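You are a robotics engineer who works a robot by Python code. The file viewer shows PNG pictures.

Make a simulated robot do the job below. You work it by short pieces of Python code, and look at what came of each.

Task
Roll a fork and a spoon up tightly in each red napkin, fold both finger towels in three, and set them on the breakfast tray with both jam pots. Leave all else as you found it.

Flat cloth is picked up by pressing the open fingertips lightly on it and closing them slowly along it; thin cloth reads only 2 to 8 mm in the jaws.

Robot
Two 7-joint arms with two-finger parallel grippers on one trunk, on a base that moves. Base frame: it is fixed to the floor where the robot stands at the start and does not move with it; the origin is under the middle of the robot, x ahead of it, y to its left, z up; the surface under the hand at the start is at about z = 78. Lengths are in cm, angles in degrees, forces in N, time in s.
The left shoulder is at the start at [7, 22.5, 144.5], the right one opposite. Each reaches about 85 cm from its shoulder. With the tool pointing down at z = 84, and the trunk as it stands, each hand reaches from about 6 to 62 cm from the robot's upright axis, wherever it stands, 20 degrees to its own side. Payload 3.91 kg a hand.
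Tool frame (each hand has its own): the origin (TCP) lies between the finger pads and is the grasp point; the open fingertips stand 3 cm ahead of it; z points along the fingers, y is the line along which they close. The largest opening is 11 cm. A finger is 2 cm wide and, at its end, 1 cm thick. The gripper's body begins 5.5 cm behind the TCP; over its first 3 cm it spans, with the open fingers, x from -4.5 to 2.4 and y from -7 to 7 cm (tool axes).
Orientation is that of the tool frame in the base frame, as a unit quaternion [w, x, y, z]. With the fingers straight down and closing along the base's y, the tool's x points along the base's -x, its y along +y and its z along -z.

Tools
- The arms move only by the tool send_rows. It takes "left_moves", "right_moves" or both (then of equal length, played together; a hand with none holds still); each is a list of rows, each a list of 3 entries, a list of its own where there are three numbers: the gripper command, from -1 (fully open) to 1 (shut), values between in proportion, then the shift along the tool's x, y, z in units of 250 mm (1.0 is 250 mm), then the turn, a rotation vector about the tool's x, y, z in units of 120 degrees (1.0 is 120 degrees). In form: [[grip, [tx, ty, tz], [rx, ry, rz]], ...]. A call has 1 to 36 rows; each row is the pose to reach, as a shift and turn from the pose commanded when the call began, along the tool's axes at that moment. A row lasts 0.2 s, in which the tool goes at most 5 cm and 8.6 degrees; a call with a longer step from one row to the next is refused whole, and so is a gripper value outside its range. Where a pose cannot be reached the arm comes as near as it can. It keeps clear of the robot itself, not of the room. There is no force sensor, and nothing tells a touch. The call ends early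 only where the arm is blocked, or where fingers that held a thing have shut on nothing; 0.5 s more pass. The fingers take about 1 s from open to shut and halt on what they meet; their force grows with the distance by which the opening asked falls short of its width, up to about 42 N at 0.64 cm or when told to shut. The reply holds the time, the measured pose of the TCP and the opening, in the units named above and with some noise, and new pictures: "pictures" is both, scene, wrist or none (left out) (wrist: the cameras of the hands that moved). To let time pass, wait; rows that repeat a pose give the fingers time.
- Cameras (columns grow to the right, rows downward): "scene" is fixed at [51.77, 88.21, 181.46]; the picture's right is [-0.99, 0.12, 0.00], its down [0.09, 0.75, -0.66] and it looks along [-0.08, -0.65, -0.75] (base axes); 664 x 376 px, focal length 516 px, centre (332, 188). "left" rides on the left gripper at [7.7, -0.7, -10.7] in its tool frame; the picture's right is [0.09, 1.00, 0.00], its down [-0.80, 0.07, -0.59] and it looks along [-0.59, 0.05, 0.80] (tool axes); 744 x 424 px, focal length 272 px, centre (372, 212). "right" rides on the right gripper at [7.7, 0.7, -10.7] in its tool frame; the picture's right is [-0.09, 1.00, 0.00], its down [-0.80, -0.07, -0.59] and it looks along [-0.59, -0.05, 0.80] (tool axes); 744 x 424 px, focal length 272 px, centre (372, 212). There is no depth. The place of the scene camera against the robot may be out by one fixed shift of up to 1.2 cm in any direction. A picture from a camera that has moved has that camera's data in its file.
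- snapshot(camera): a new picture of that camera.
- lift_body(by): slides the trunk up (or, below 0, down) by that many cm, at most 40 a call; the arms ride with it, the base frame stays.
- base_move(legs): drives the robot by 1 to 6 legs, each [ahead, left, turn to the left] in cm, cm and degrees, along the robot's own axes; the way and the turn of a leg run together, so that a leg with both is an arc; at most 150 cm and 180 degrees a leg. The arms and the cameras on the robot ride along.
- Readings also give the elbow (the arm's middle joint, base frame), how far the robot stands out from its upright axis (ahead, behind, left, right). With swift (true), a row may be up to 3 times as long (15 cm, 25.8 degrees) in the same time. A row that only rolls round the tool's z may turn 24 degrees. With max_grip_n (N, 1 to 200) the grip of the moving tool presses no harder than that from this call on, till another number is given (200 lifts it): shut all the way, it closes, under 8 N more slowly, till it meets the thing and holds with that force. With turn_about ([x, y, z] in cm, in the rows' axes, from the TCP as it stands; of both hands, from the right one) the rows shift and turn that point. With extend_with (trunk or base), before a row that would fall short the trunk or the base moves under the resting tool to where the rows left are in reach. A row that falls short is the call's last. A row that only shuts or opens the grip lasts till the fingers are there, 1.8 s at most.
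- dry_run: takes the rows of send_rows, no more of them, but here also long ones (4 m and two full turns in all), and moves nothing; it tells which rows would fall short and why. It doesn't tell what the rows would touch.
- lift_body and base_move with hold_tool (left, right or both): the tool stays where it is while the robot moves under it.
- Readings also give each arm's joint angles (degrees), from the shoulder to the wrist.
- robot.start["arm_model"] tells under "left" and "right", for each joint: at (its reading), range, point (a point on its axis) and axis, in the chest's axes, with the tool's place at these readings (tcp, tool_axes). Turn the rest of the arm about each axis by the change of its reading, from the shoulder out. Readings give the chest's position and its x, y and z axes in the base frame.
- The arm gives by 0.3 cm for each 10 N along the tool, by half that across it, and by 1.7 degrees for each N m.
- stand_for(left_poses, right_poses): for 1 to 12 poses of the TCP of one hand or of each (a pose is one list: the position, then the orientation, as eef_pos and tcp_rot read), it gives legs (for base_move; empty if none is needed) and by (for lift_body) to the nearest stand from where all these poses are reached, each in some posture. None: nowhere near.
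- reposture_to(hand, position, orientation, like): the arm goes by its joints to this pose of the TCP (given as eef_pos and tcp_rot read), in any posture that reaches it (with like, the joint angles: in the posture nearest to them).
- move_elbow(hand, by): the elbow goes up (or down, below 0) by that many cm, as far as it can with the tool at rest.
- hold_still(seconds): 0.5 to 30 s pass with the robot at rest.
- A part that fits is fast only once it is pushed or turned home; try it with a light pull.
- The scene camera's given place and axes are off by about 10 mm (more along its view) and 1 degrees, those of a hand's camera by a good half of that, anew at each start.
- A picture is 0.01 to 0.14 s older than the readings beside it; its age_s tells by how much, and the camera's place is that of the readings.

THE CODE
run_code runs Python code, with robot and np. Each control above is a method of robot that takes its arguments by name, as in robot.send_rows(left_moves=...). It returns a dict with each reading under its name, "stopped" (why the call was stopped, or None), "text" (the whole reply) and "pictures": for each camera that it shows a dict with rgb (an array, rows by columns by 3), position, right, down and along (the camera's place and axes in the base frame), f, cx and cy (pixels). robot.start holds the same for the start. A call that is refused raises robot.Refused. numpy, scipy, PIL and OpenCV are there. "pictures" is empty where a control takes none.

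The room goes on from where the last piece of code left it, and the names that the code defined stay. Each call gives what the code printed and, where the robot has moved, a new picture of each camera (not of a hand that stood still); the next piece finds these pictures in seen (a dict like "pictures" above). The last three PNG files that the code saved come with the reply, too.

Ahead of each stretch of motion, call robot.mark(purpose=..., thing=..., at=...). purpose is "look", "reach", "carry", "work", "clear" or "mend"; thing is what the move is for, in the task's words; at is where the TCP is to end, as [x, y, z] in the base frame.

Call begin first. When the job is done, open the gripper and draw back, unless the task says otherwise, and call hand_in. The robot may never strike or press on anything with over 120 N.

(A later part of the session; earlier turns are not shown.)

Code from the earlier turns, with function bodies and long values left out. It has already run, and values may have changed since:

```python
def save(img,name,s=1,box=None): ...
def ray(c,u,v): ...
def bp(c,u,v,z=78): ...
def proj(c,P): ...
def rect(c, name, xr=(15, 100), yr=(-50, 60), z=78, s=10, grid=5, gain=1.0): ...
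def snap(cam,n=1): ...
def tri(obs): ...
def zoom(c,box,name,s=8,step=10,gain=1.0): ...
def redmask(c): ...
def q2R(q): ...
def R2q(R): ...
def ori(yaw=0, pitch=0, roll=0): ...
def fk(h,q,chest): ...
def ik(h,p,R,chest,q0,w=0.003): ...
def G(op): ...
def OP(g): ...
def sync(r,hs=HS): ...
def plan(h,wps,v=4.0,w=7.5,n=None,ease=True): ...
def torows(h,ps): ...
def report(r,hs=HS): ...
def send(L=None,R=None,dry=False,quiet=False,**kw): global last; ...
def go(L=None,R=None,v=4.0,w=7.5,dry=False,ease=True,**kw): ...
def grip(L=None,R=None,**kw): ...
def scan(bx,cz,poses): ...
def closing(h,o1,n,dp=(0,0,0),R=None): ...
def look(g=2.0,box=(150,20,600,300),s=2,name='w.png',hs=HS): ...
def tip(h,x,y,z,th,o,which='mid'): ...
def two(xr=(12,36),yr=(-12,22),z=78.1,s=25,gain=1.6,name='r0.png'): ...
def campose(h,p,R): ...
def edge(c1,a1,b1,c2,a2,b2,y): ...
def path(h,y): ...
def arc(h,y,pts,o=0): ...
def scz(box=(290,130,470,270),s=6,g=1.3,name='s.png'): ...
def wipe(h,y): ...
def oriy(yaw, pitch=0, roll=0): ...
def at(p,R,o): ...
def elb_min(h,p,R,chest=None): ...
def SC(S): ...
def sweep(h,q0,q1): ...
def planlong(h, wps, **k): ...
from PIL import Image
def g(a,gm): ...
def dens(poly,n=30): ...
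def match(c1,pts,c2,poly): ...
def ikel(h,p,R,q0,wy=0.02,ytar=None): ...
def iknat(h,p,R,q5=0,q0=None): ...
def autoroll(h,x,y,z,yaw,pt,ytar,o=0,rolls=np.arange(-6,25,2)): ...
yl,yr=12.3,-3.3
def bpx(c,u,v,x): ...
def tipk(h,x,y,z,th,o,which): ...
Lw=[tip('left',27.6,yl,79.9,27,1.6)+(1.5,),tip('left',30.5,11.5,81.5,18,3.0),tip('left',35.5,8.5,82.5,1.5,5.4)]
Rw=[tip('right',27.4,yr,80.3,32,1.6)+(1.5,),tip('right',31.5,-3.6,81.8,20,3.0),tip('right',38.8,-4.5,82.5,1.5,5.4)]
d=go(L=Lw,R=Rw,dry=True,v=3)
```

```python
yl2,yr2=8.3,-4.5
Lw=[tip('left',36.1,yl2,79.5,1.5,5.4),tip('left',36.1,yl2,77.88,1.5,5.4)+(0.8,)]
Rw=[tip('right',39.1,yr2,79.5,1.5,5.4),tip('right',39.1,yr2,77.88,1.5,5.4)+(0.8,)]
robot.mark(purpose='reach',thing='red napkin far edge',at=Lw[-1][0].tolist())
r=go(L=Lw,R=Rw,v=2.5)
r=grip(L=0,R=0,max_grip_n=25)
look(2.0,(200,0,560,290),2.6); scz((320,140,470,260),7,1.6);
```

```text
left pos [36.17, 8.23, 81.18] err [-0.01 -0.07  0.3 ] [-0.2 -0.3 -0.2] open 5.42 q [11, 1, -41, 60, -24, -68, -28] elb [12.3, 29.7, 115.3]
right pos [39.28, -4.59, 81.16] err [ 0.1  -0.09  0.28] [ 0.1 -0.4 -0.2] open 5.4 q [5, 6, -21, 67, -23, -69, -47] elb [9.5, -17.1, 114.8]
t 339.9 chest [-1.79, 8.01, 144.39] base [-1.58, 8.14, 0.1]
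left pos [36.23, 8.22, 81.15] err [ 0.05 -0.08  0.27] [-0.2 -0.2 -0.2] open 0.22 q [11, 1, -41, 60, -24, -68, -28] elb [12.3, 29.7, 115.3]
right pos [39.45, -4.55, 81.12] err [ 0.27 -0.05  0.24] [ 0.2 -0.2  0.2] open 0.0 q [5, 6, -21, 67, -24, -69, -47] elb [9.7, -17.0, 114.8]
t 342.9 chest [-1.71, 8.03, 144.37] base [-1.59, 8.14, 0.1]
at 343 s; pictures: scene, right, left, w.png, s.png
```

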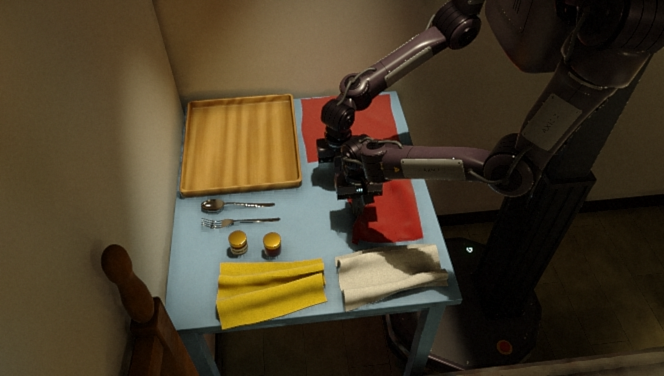

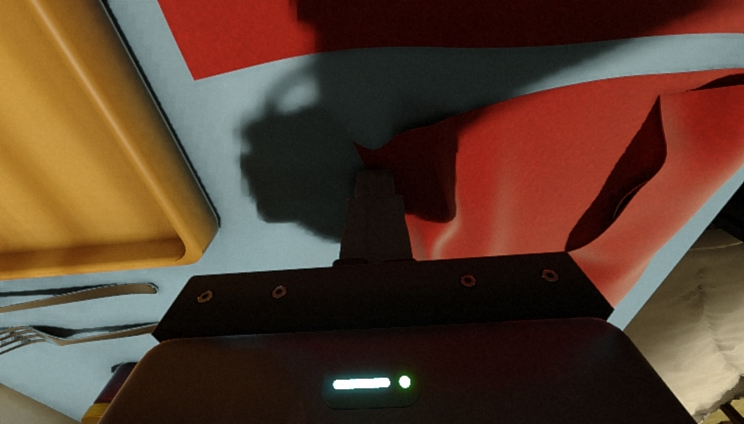

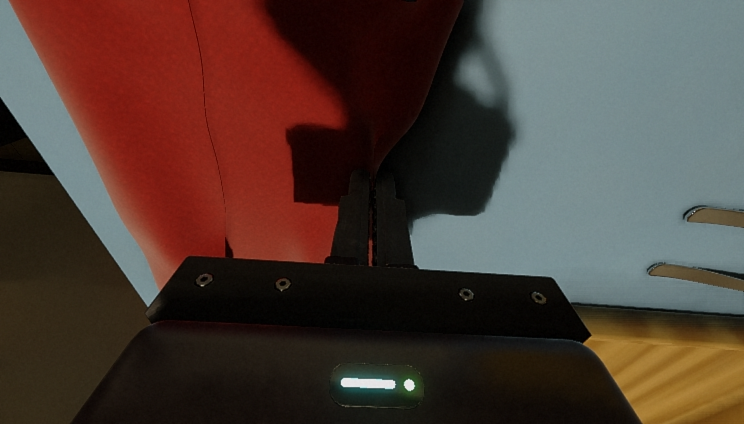

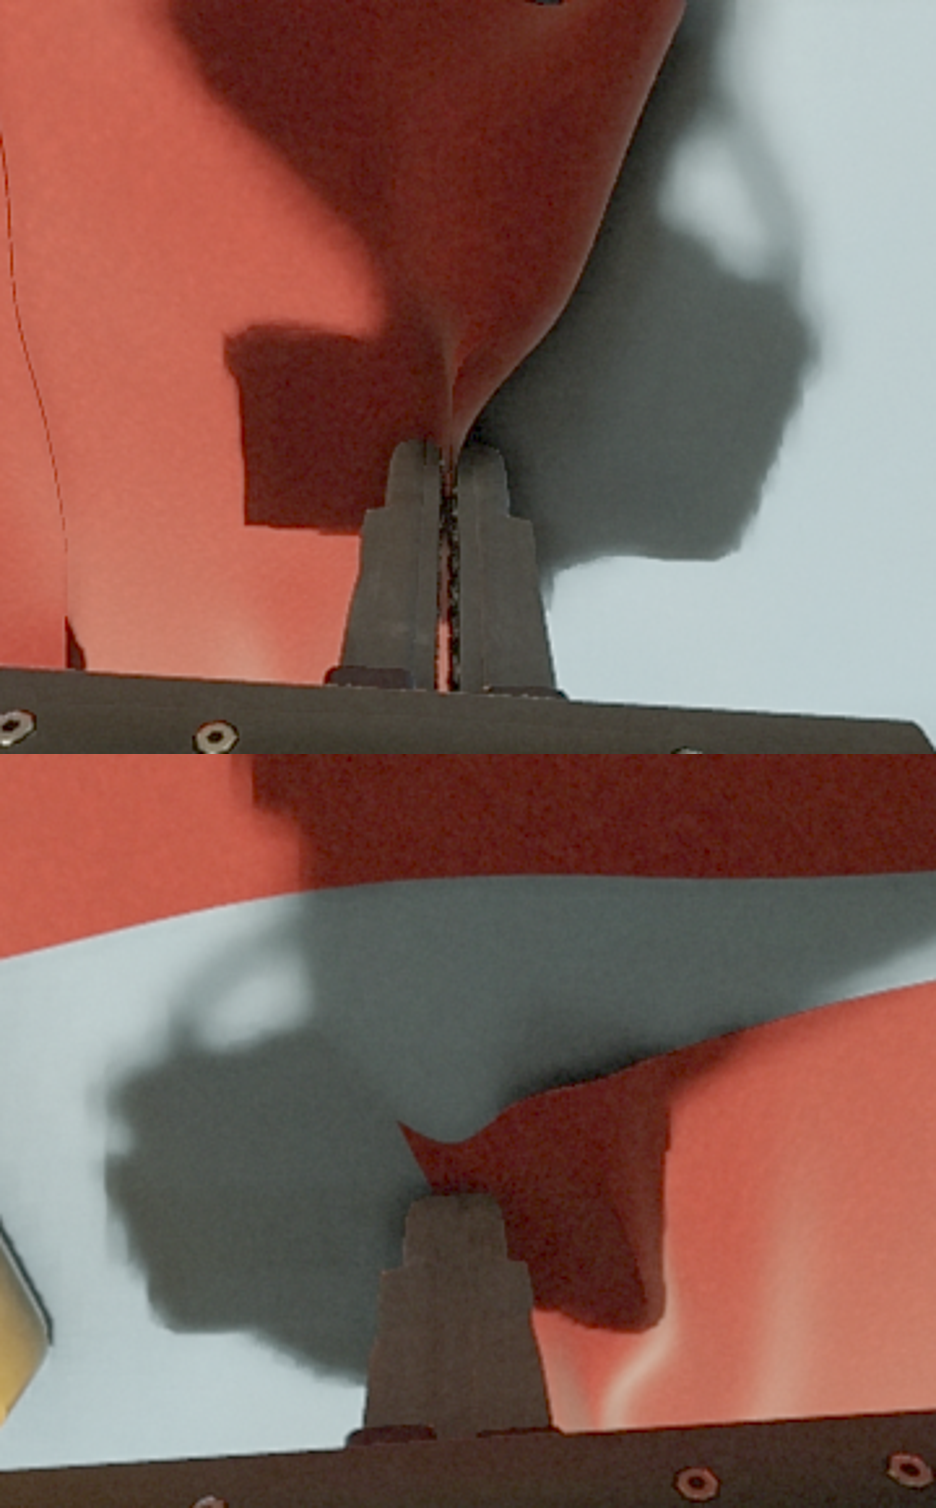

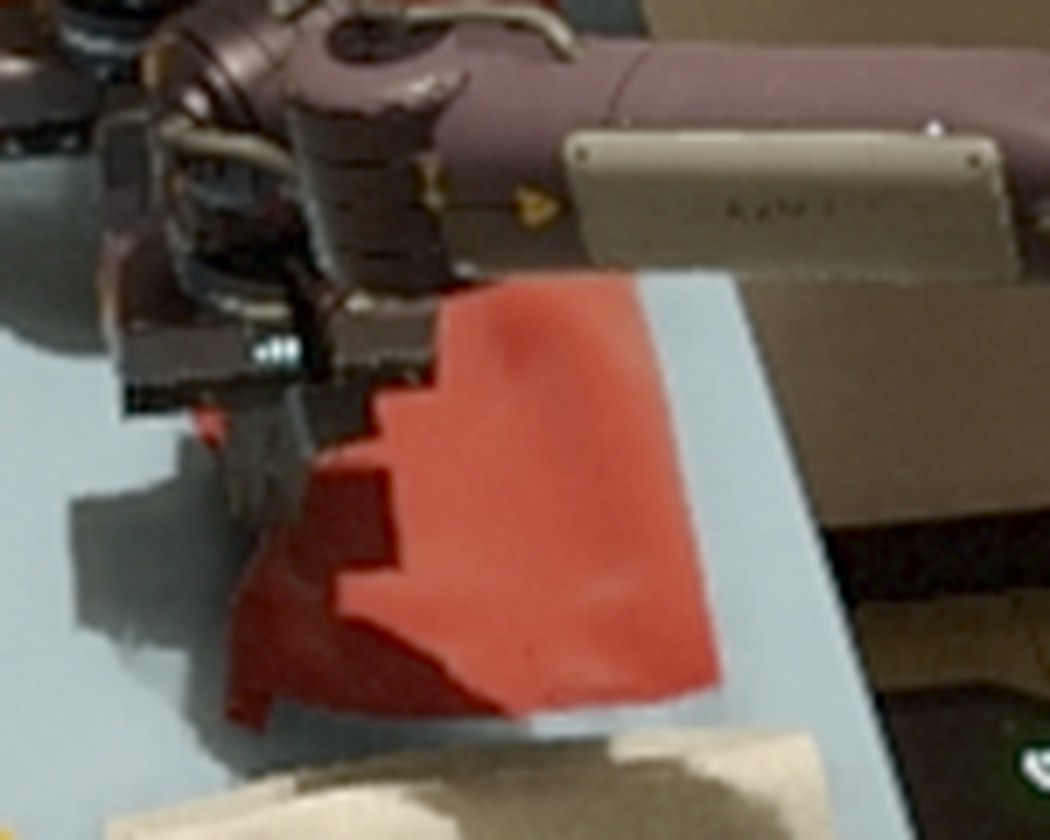

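```python
robot.mark(purpose='mend',thing='red napkin far edge',at=[37.5,-4,81])
r=go(R=[tip('right',39.1,yr2,79.5,1,0)+(1.5,),tip('right',37.8,-4.2,80.6,0,5.6)],v=2)
Rr=snap('right',3)
c=dict(Rr); c['rgb']=g(Rr['rgb'],2.0); rect(c,'r.png',(18,48),(-12,12),78.2,30,1);
zoom(c,(240,40,520,290),'w.png',s=4);
```

```text
right pos [37.9, -4.29, 83.51] err [ 0.1  -0.09 -0.09] [ 0.  -0.   0.2] open 5.58 q [0, 8, -21, 76, -25, -72, -45] elb [7.1, -17.7, 114.6]
t 344.2 chest [-1.67, 7.98, 144.36] base [-1.58, 8.14, 0.1]
at 344 s; pictures: scene, right, r.png, w.png
```

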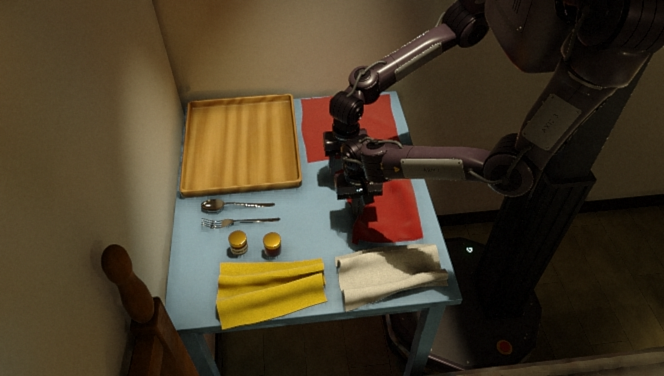

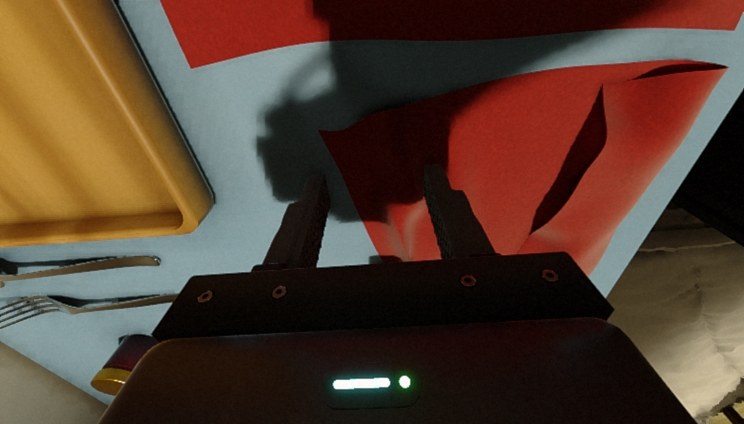

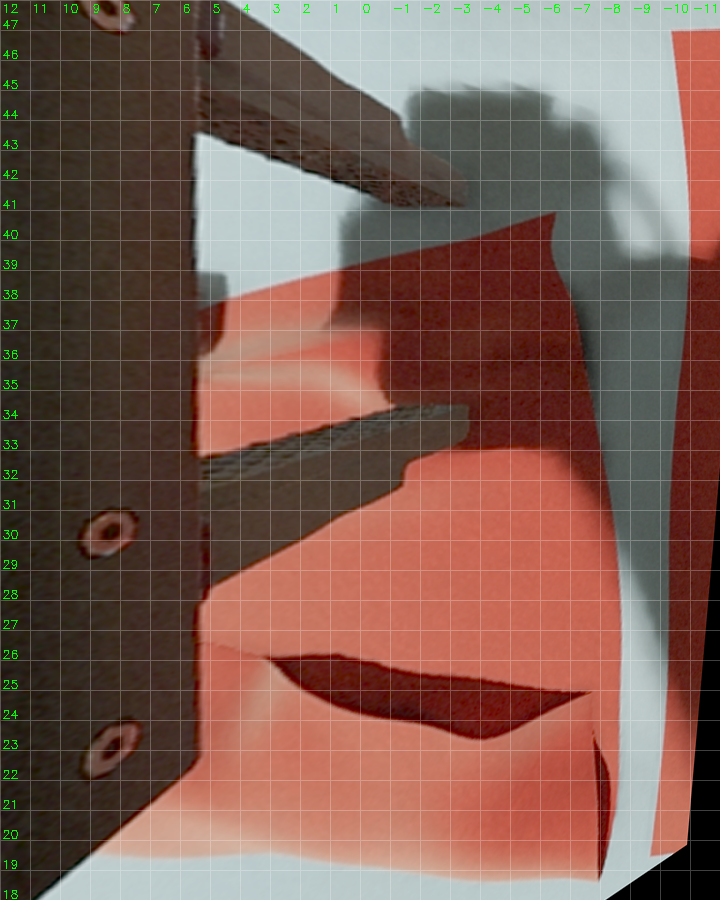

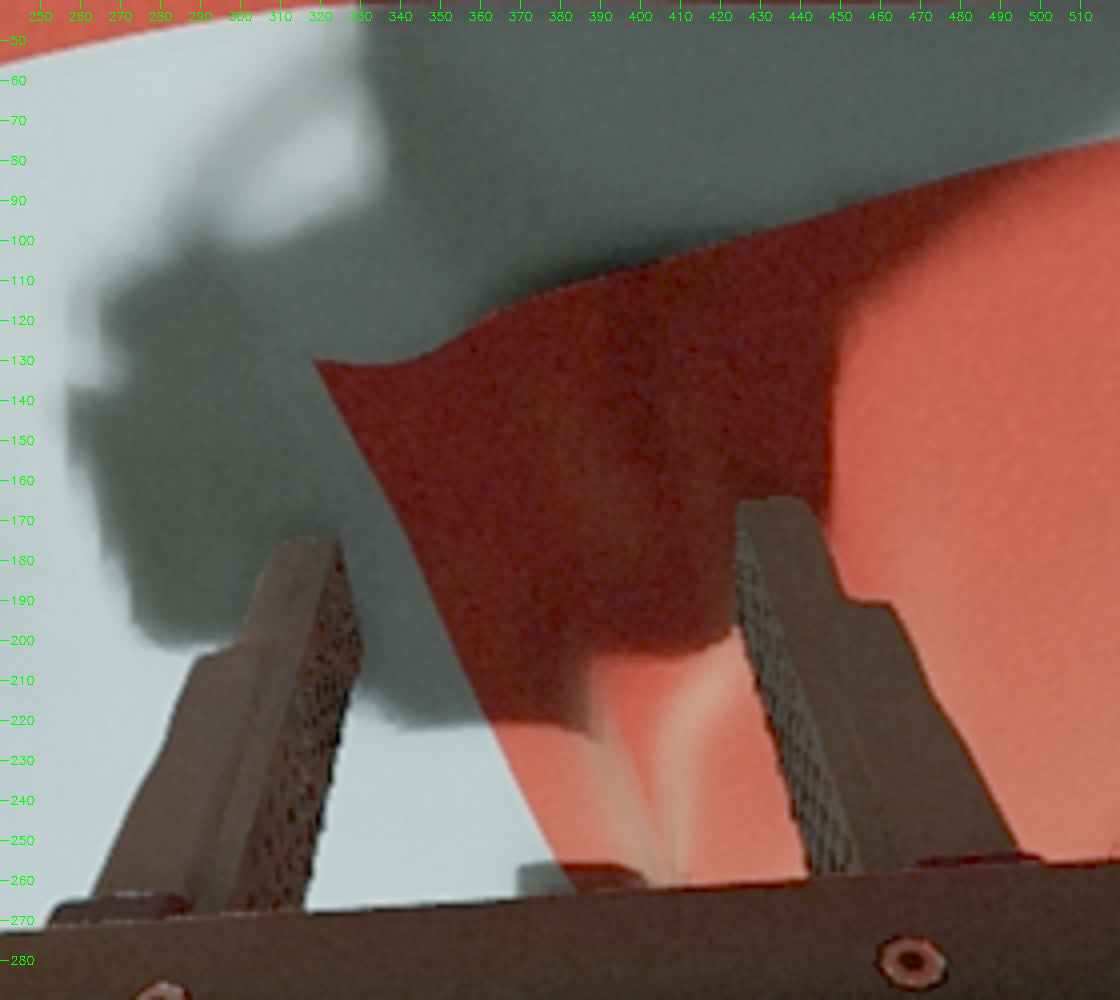

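```python
yr2=-4.2
r=go(R=[tip('right',36.7,yr2,79.8,0,5.6),tip('right',36.7,yr2,77.88,0,5.6)+(0.8,)],v=2)
r=grip(R=0,max_grip_n=25)
look(2.0,(200,0,560,290),2.6,hs=('right',));
```

```text
right pos [36.82, -4.3, 81.12] err [ 0.12 -0.1   0.24] [-0.  -0.2  0.2] open 5.56 q [1, 9, -24, 73, -22, -68, -45] elb [7.2, -18.2, 114.6]
t 345.6 chest [-1.78, 8.01, 144.38] base [-1.58, 8.14, 0.1]
right pos [36.91, -4.18, 81.12] err [0.21 0.02 0.24] [-0.1  0.1 -0.2] open 0.22 q [1, 8, -24, 72, -22, -68, -45] elb [7.3, -18.1, 114.6]
t 348.5 chest [-1.77, 8.03, 144.37] base [-1.58, 8.14, 0.1]
at 349 s; pictures: scene, right, w.png
```

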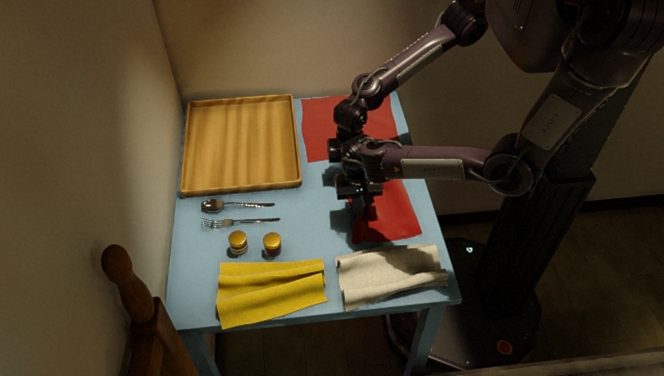

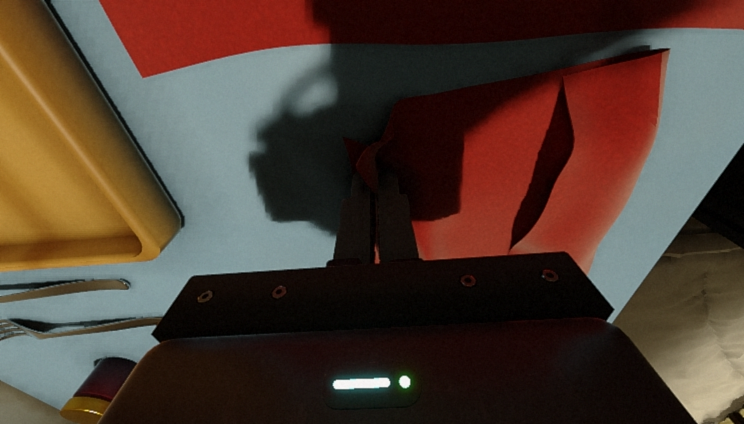

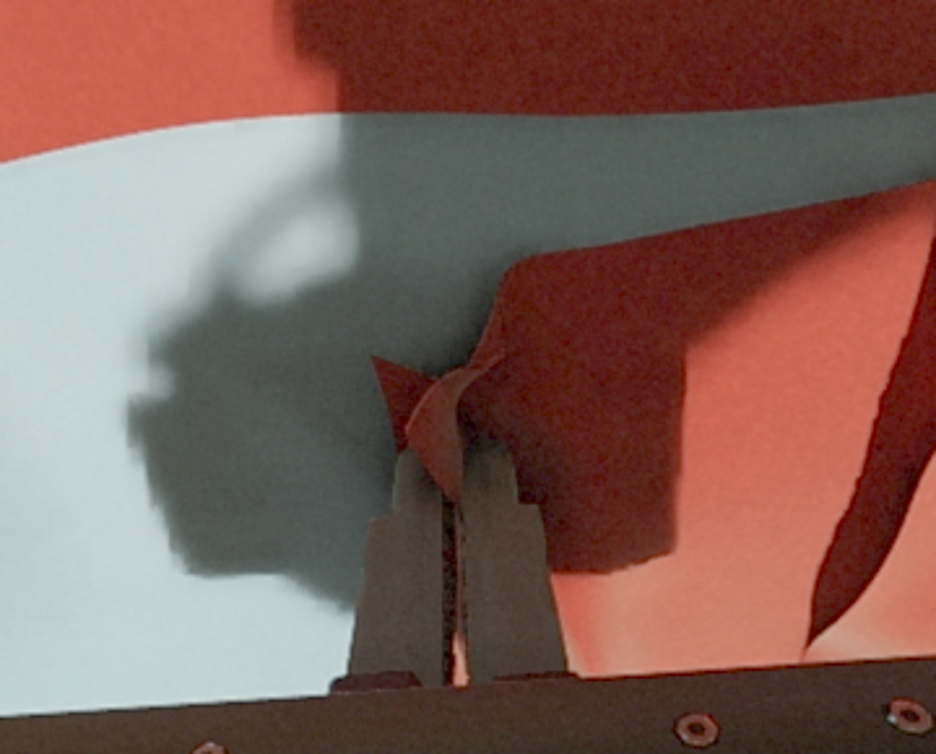

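```python
Ll=snap('left',3); Rr=snap('right',3); S=snap('scene',3)
ims=[]
for c0 in (Ll,Rr,SC(S)):
    c=dict(c0); c['rgb']=g(c0['rgb'],1.7); ims.append(rect(c,None,(14,44),(-12,22),78.5,15,5))
Image.fromarray(np.hstack(ims)).save('w.png')
print('A edge at R', [np.round(bp(Rr,u,v,z),1) for u,v,z in ((565,77,78.6),(573,145,80),(540,205,80.4),(510,250,78.8))])
print('rear fold R', [np.round(bp(Rr,u,v,z),1) for u,v,z in ((668,50,78.7),(658,130,79),(640,180,79.3),(595,258,79))])
```

```text
A edge at R [array([27.8, -8.7, 78.6]), array([27.4, -6.1, 80. ]), array([28.3, -3. , 80.4]), array([28.2,  1.8, 78.8])]
rear fold R [array([23.9, -9.4, 78.7]), array([22.8, -6. , 79. ]), array([22.7, -3.4, 79.3]), array([22.4,  2.9, 79. ])]
at 349 s; pictures: w.png
```

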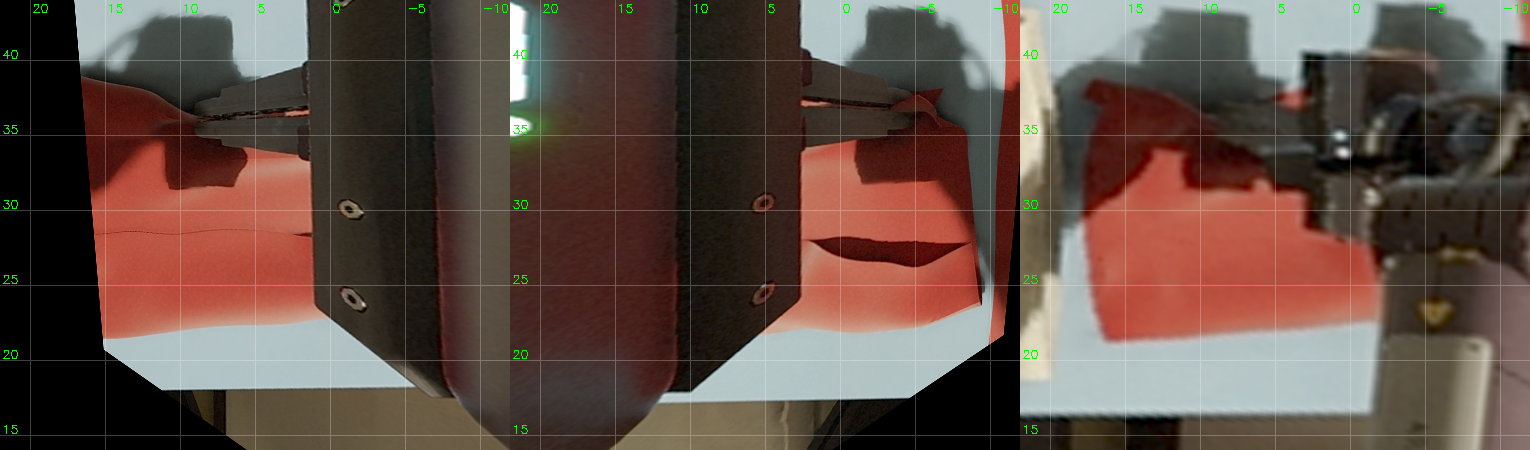

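```python
Lw=[tip('left',x,y,z,th,0) for x,y,z,th in [(34.6,8.3,82.3,-3),(31,8.4,86,-8),(26.5,8.6,87,-14),(22.5,8.8,85,-22),(20.1,8.9,82,-28),(19.2,8.9,79.9,-32)]]
Rw=[tip('right',x,y,z,th,0) for x,y,z,th in [(35.5,-4.2,82,-3),(32,-4.2,85.7,-8),(28,-4.2,86.7,-14),(24.5,-4.2,84.7,-22),(22.2,-4.2,81.9,-28),(21.2,-4.2,80.0,-32)]]
print([round(elb_min('right',w[0],w[1]),1) for w in Rw])
d=go(L=Lw,R=Rw,dry=True,v=2.8)
if 'every' in d['text']:
    robot.mark(purpose='work',thing='red napkin',at=Lw[-1][0].tolist())
    r=go(L=Lw,R=Rw,v=2.8)
    look(2.0,(200,0,560,290),2.6); scz((340,140,470,260),8,1.6)
```

```text
[np.float64(-29.3), np.float64(-32.5), np.float64(-34.0), np.float64(-33.8), np.float64(-32.7), np.float64(-31.5)]
dry 11 every row is in reach
left pos [17.53, 8.71, 82.64] err [-0.08 -0.19  0.2 ] [-0.3 -0.  -0.1] open 0.22 q [31, 12, -133, 85, 35, -74, 8] elb [19.0, 35.5, 118.3]
right pos [19.46, -4.02, 82.58] err [-0.15  0.18  0.04] [0.7 0.2 0.5] open 0.23 q [-9, 36, -80, 93, 48, -40, -45] elb [1.4, -30.4, 119.1]
t 351.2 chest [-1.85, 7.95, 144.32] base [-1.59, 8.14, 0.1]
at 351 s; pictures: scene, right, left, w.png, s.png
```

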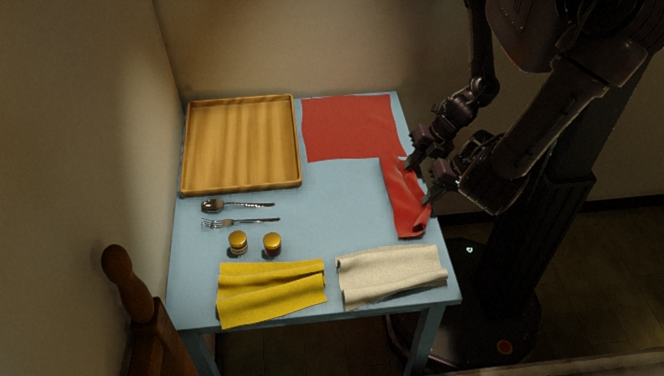

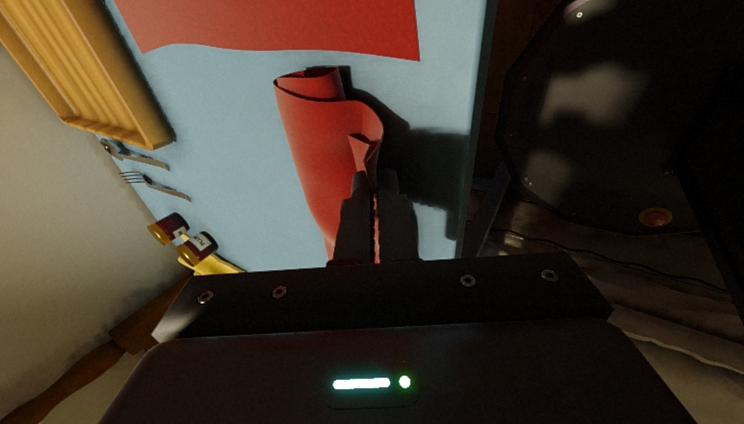

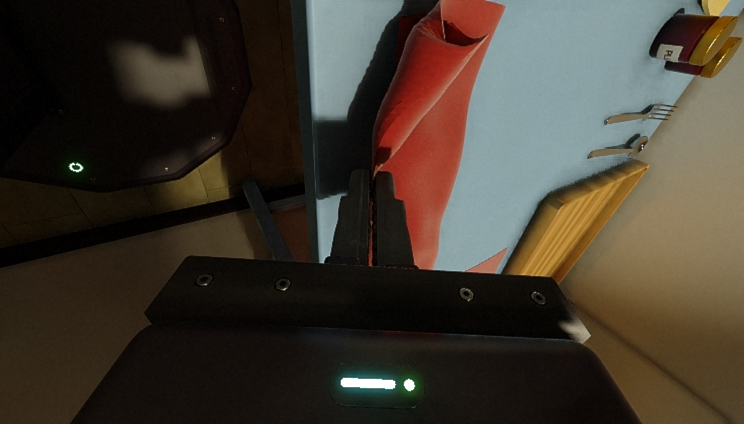

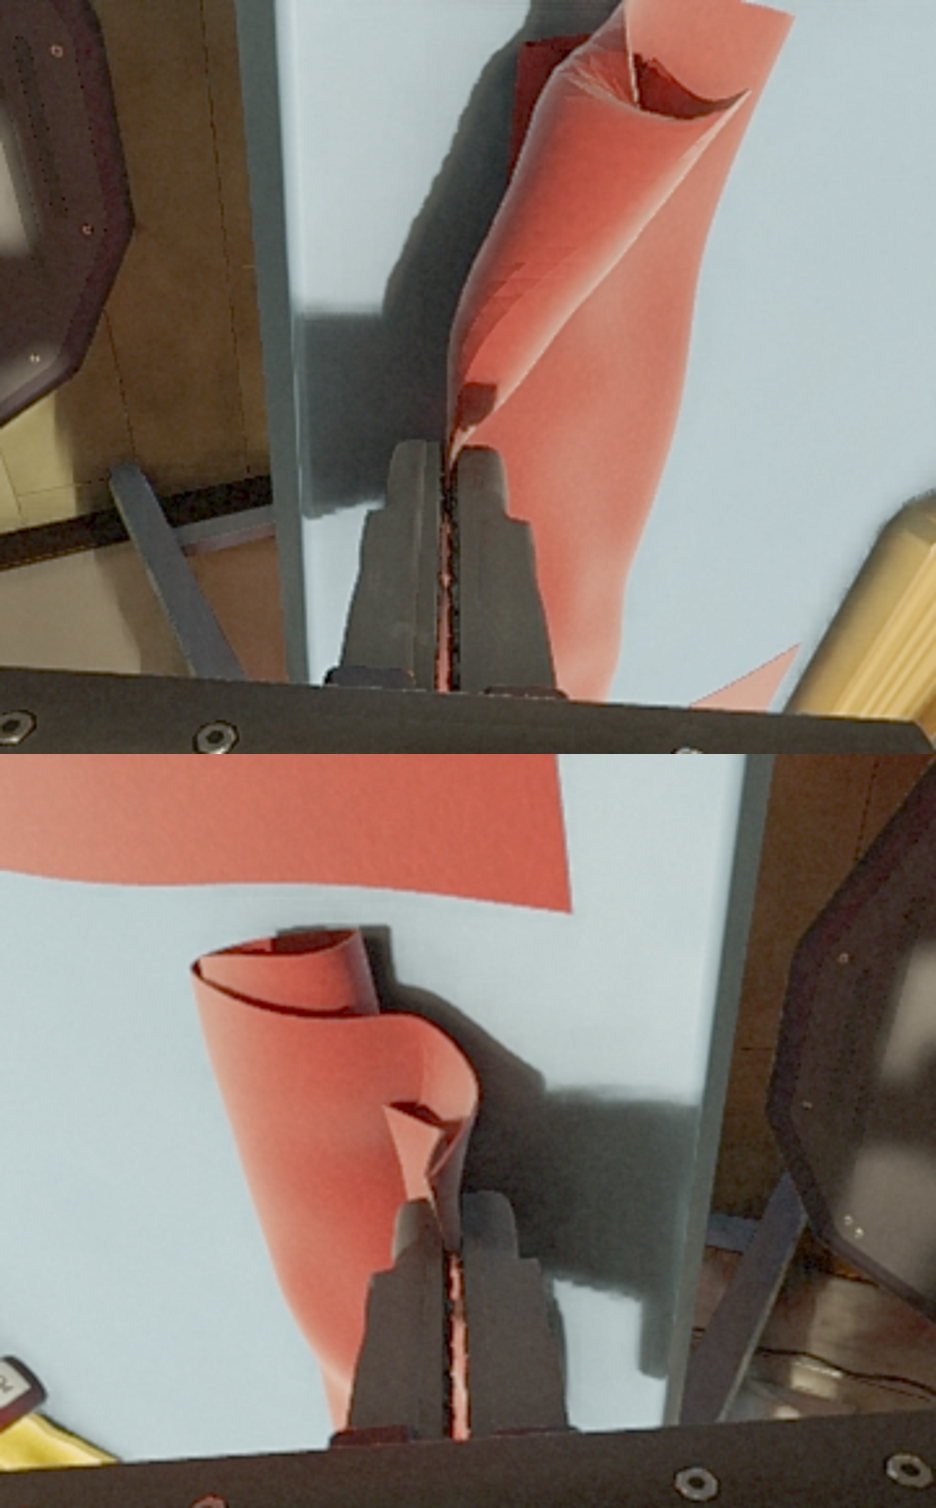

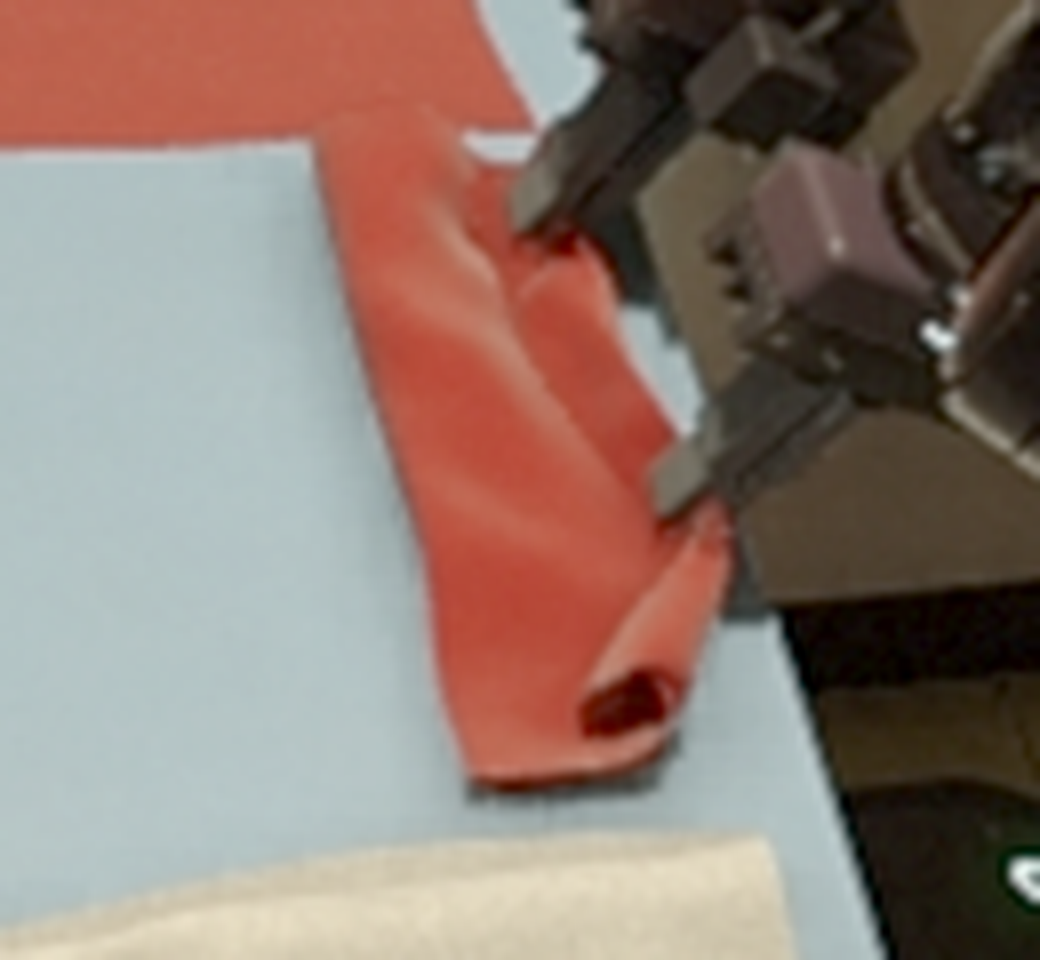

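```python
Ll=snap('left',3); Rr=snap('right',3); S=snap('scene',3)
ims=[]
for c0 in (Ll,Rr,SC(S)):
    c=dict(c0); c['rgb']=g(c0['rgb'],1.7); ims.append(rect(c,None,(12,36),(-12,22),79,15,5))
Image.fromarray(np.hstack(ims)).save('w.png')
print('R end',tri([(Rr,274,82),(SC(S),379,157)]))
print('L front',tri([(Ll,505,6),(SC(S),398.5,237)]))
print('L corner tip',tri([(Ll,488,36),(SC(S),413,228)]))
c=dict(Rr); c['rgb']=g(Rr['rgb'],2.0); zoom(c,(260,50,420,210),'r.png',s=6)
c=dict(Ll); c['rgb']=g(Ll['rgb'],2.0); zoom(c,(360,0,520,190),'l.png',s=6);
```

```text
R end (array([27.42899844, -9.02078422, 80.12045805]), [array([-4.4, -2.7]), array([0.6, 0.7])])
L front (array([27.39731978, 17.31071928, 79.18309133]), [array([0.3, 0.8]), array([0.1, 0.2])])
L corner tip (array([23.91503185, 16.20247393, 81.18084287]), [array([-1.4, -4.5]), array([-0.4, -0.8])])
at 351 s; pictures: w.png, r.png, l.png
```

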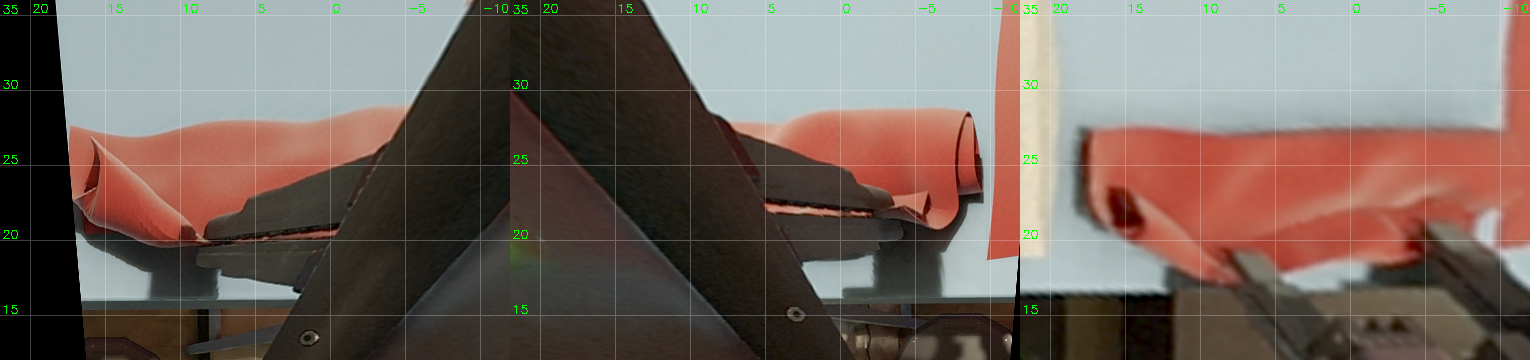

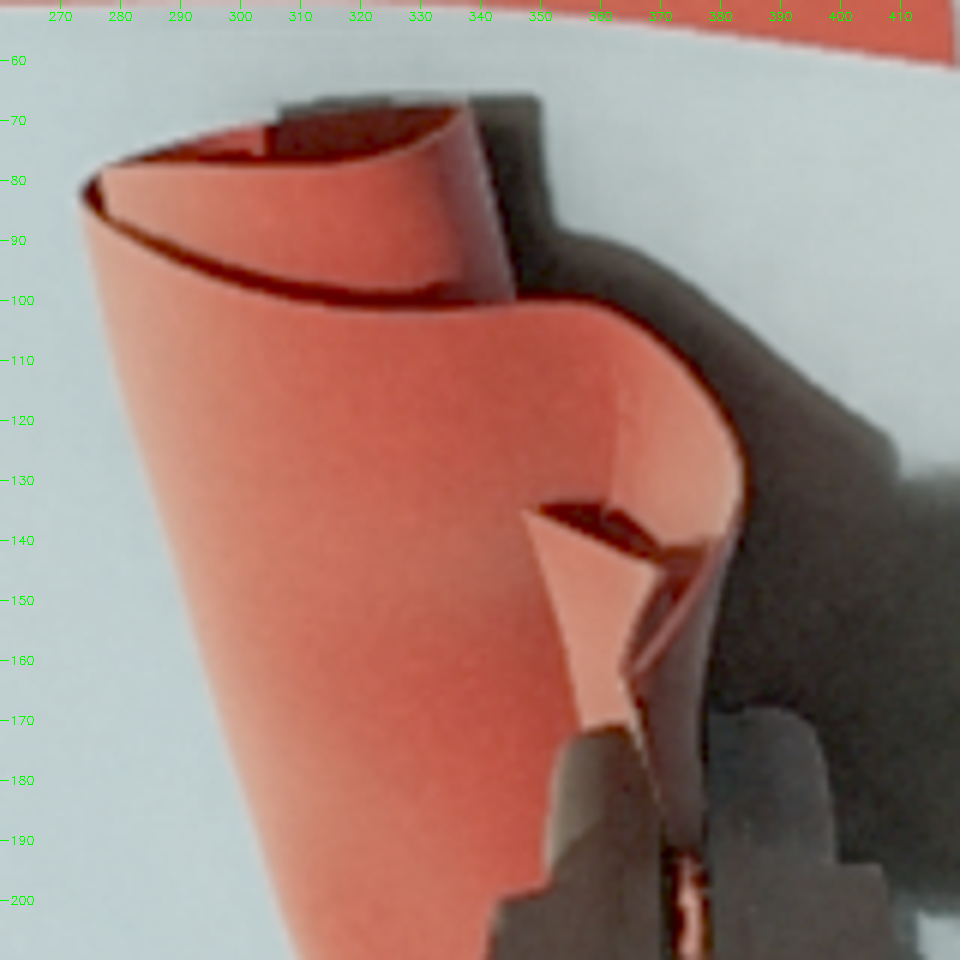

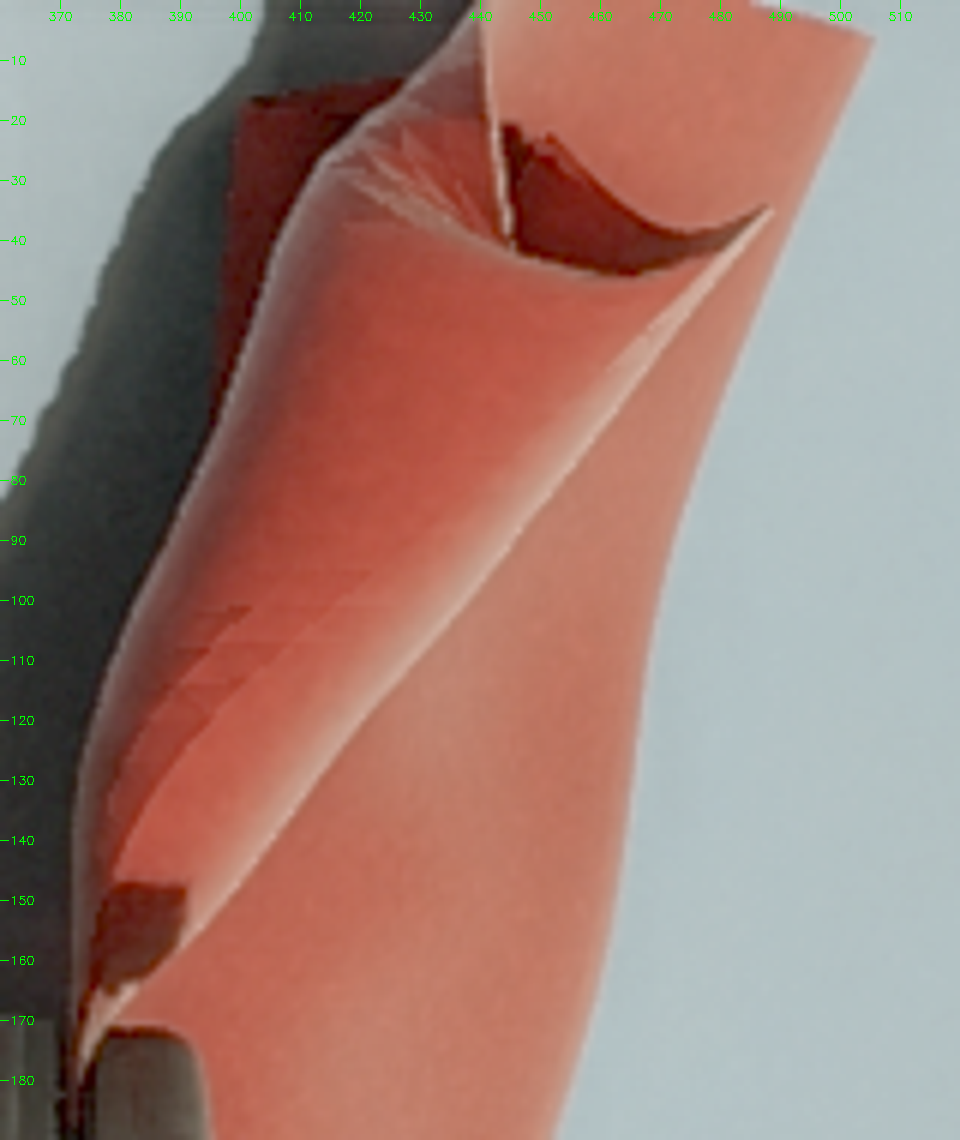

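```python
Lw=[tip('left',16.8,9.6,79.6,-40,0)+(1.0,)]
Rw=[tip('right',20.3,-4.4,79.6,-40,0)+(1.0,)]
d=go(L=Lw,R=Rw,dry=True)
if 'every' in d['text']:
    robot.mark(purpose='work',thing='red napkin',at=Lw[-1][0].tolist())
    r=go(L=Lw,R=Rw)
    Ll=snap('left',2); Rr=snap('right',2); S=snap('scene',3)
    ims=[]
    for c0 in (Ll,Rr,SC(S)):
        c=dict(c0); c['rgb']=g(c0['rgb'],1.7); ims.append(rect(c,None,(12,36),(-12,22),79,15,5))
    Image.fromarray(np.hstack(ims)).save('w.png'); scz((350,140,470,260),8,1.6)
```

```text
dry 4 every row is in reach
left pos [14.89, 9.2, 82.07] err [ 0.02 -0.4   0.17] [-0.9  0.1 -0.5] open 0.22 q [25, 4, -145, 74, 64, -76, -6] elb [16.2, 31.6, 116.5]
right pos [17.97, -3.8, 81.99] err [-0.4   0.6   0.09] [1.1 0.5 0.8] open 0.23 q [-11, 32, -84, 86, 57, -30, -46] elb [0.2, -28.7, 118.4]
t 352.6 chest [-1.88, 7.97, 144.35] base [-1.58, 8.14, 0.1]
at 353 s; pictures: scene, right, left, w.png, s.png
```

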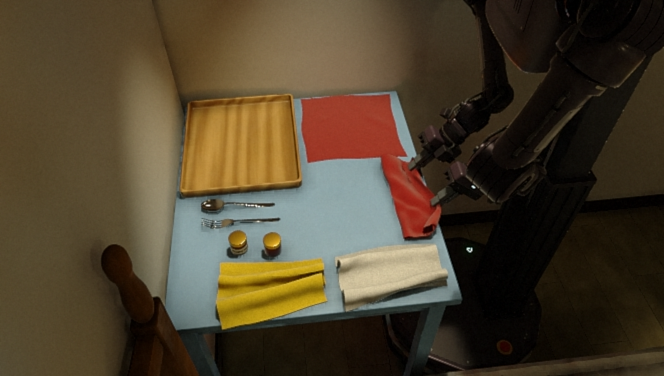

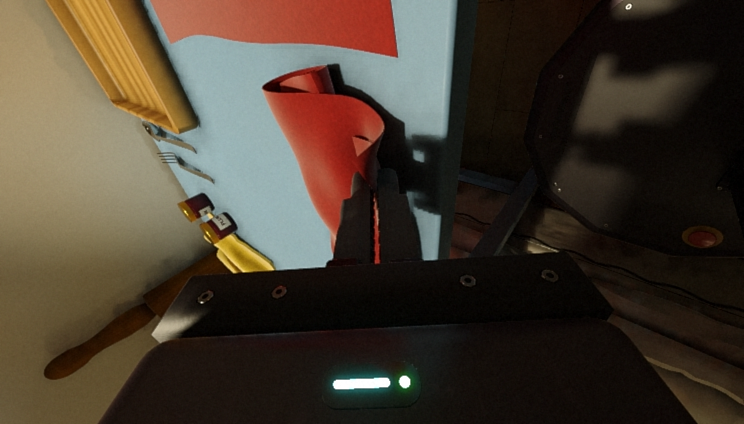

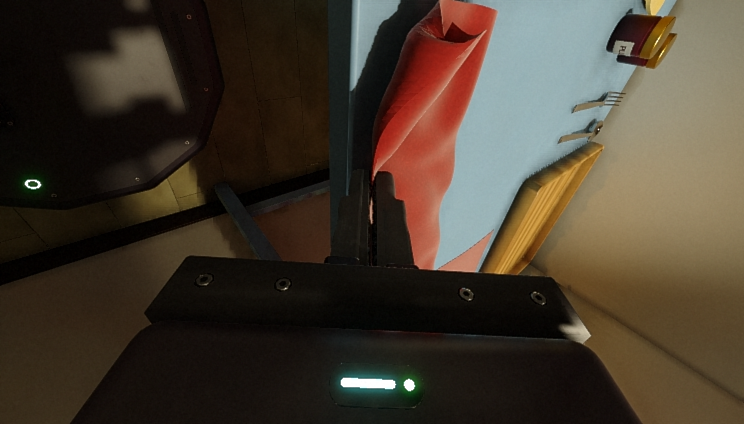

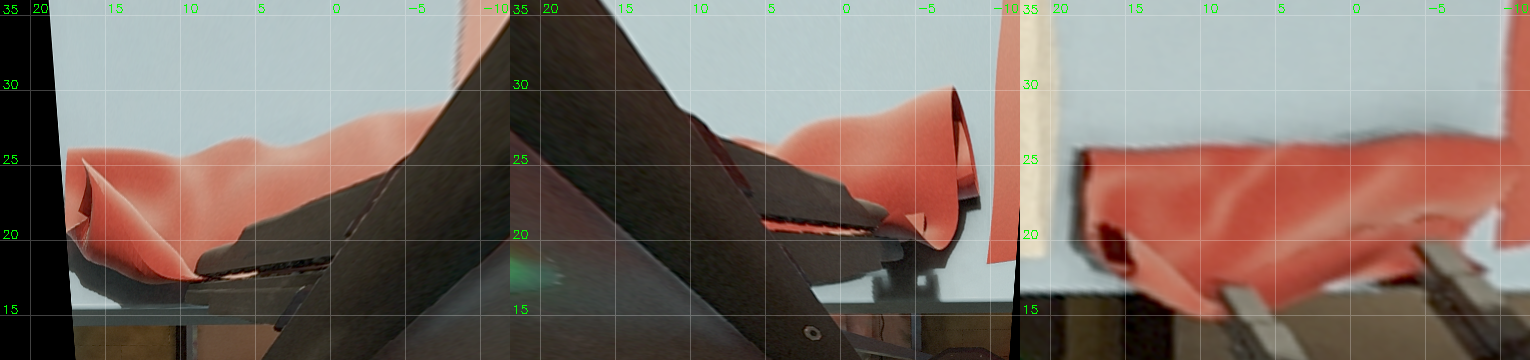

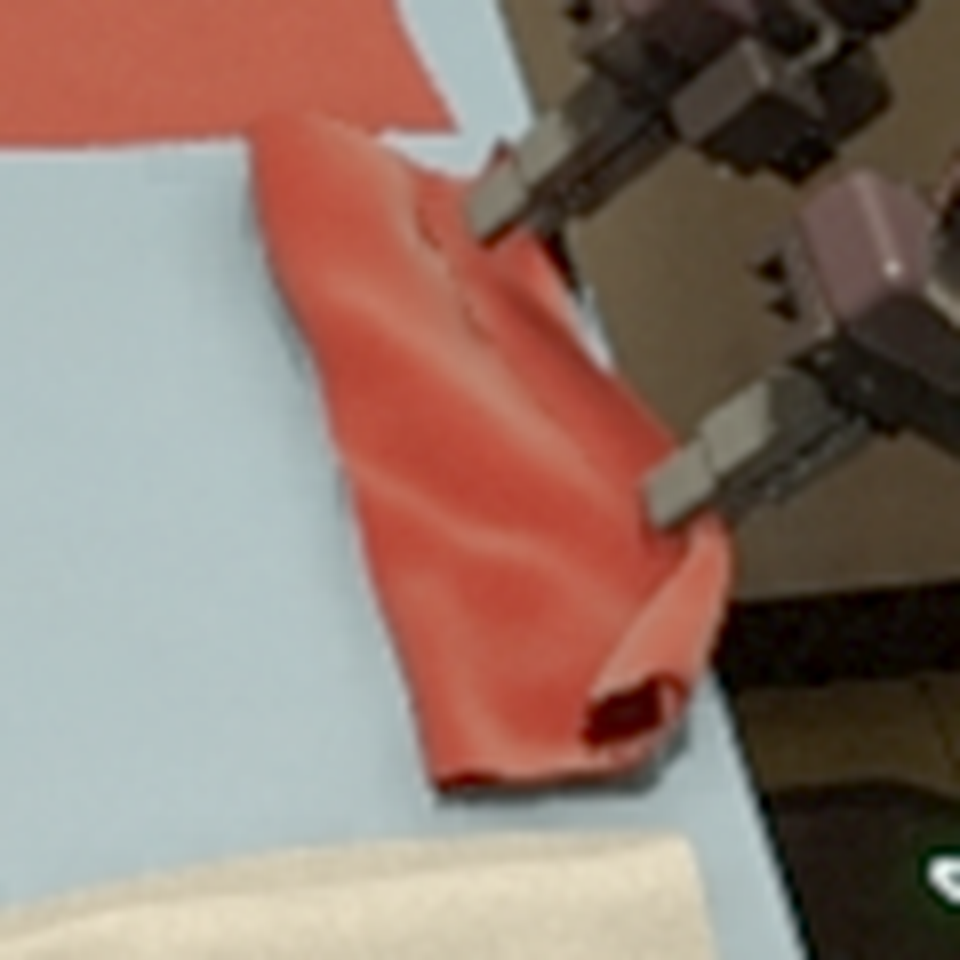

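```python
robot.mark(purpose='clear',thing='red napkin',at=[13,10,85])
r=grip(L=2.2,R=2.2)
look(2.0,(200,0,560,290),2.6); scz((350,140,470,260),8,1.6);
```

```text
left pos [14.88, 9.61, 81.97] err [0.01 0.01 0.07] [ 0.2  0.1 -0. ] open 2.21 q [25, 4, -145, 74, 64, -77, -7] elb [16.1, 31.6, 116.5]
right pos [18.38, -4.53, 81.83] err [ 0.01 -0.13 -0.07] [ 0.1  0.2 -0.2] open 2.23 q [-11, 32, -84, 86, 58, -30, -47] elb [0.3, -28.7, 118.3]
t 353.9 chest [-1.87, 7.96, 144.35] base [-1.58, 8.14, 0.1]
at 354 s; pictures: scene, right, left, w.png, s.png
```

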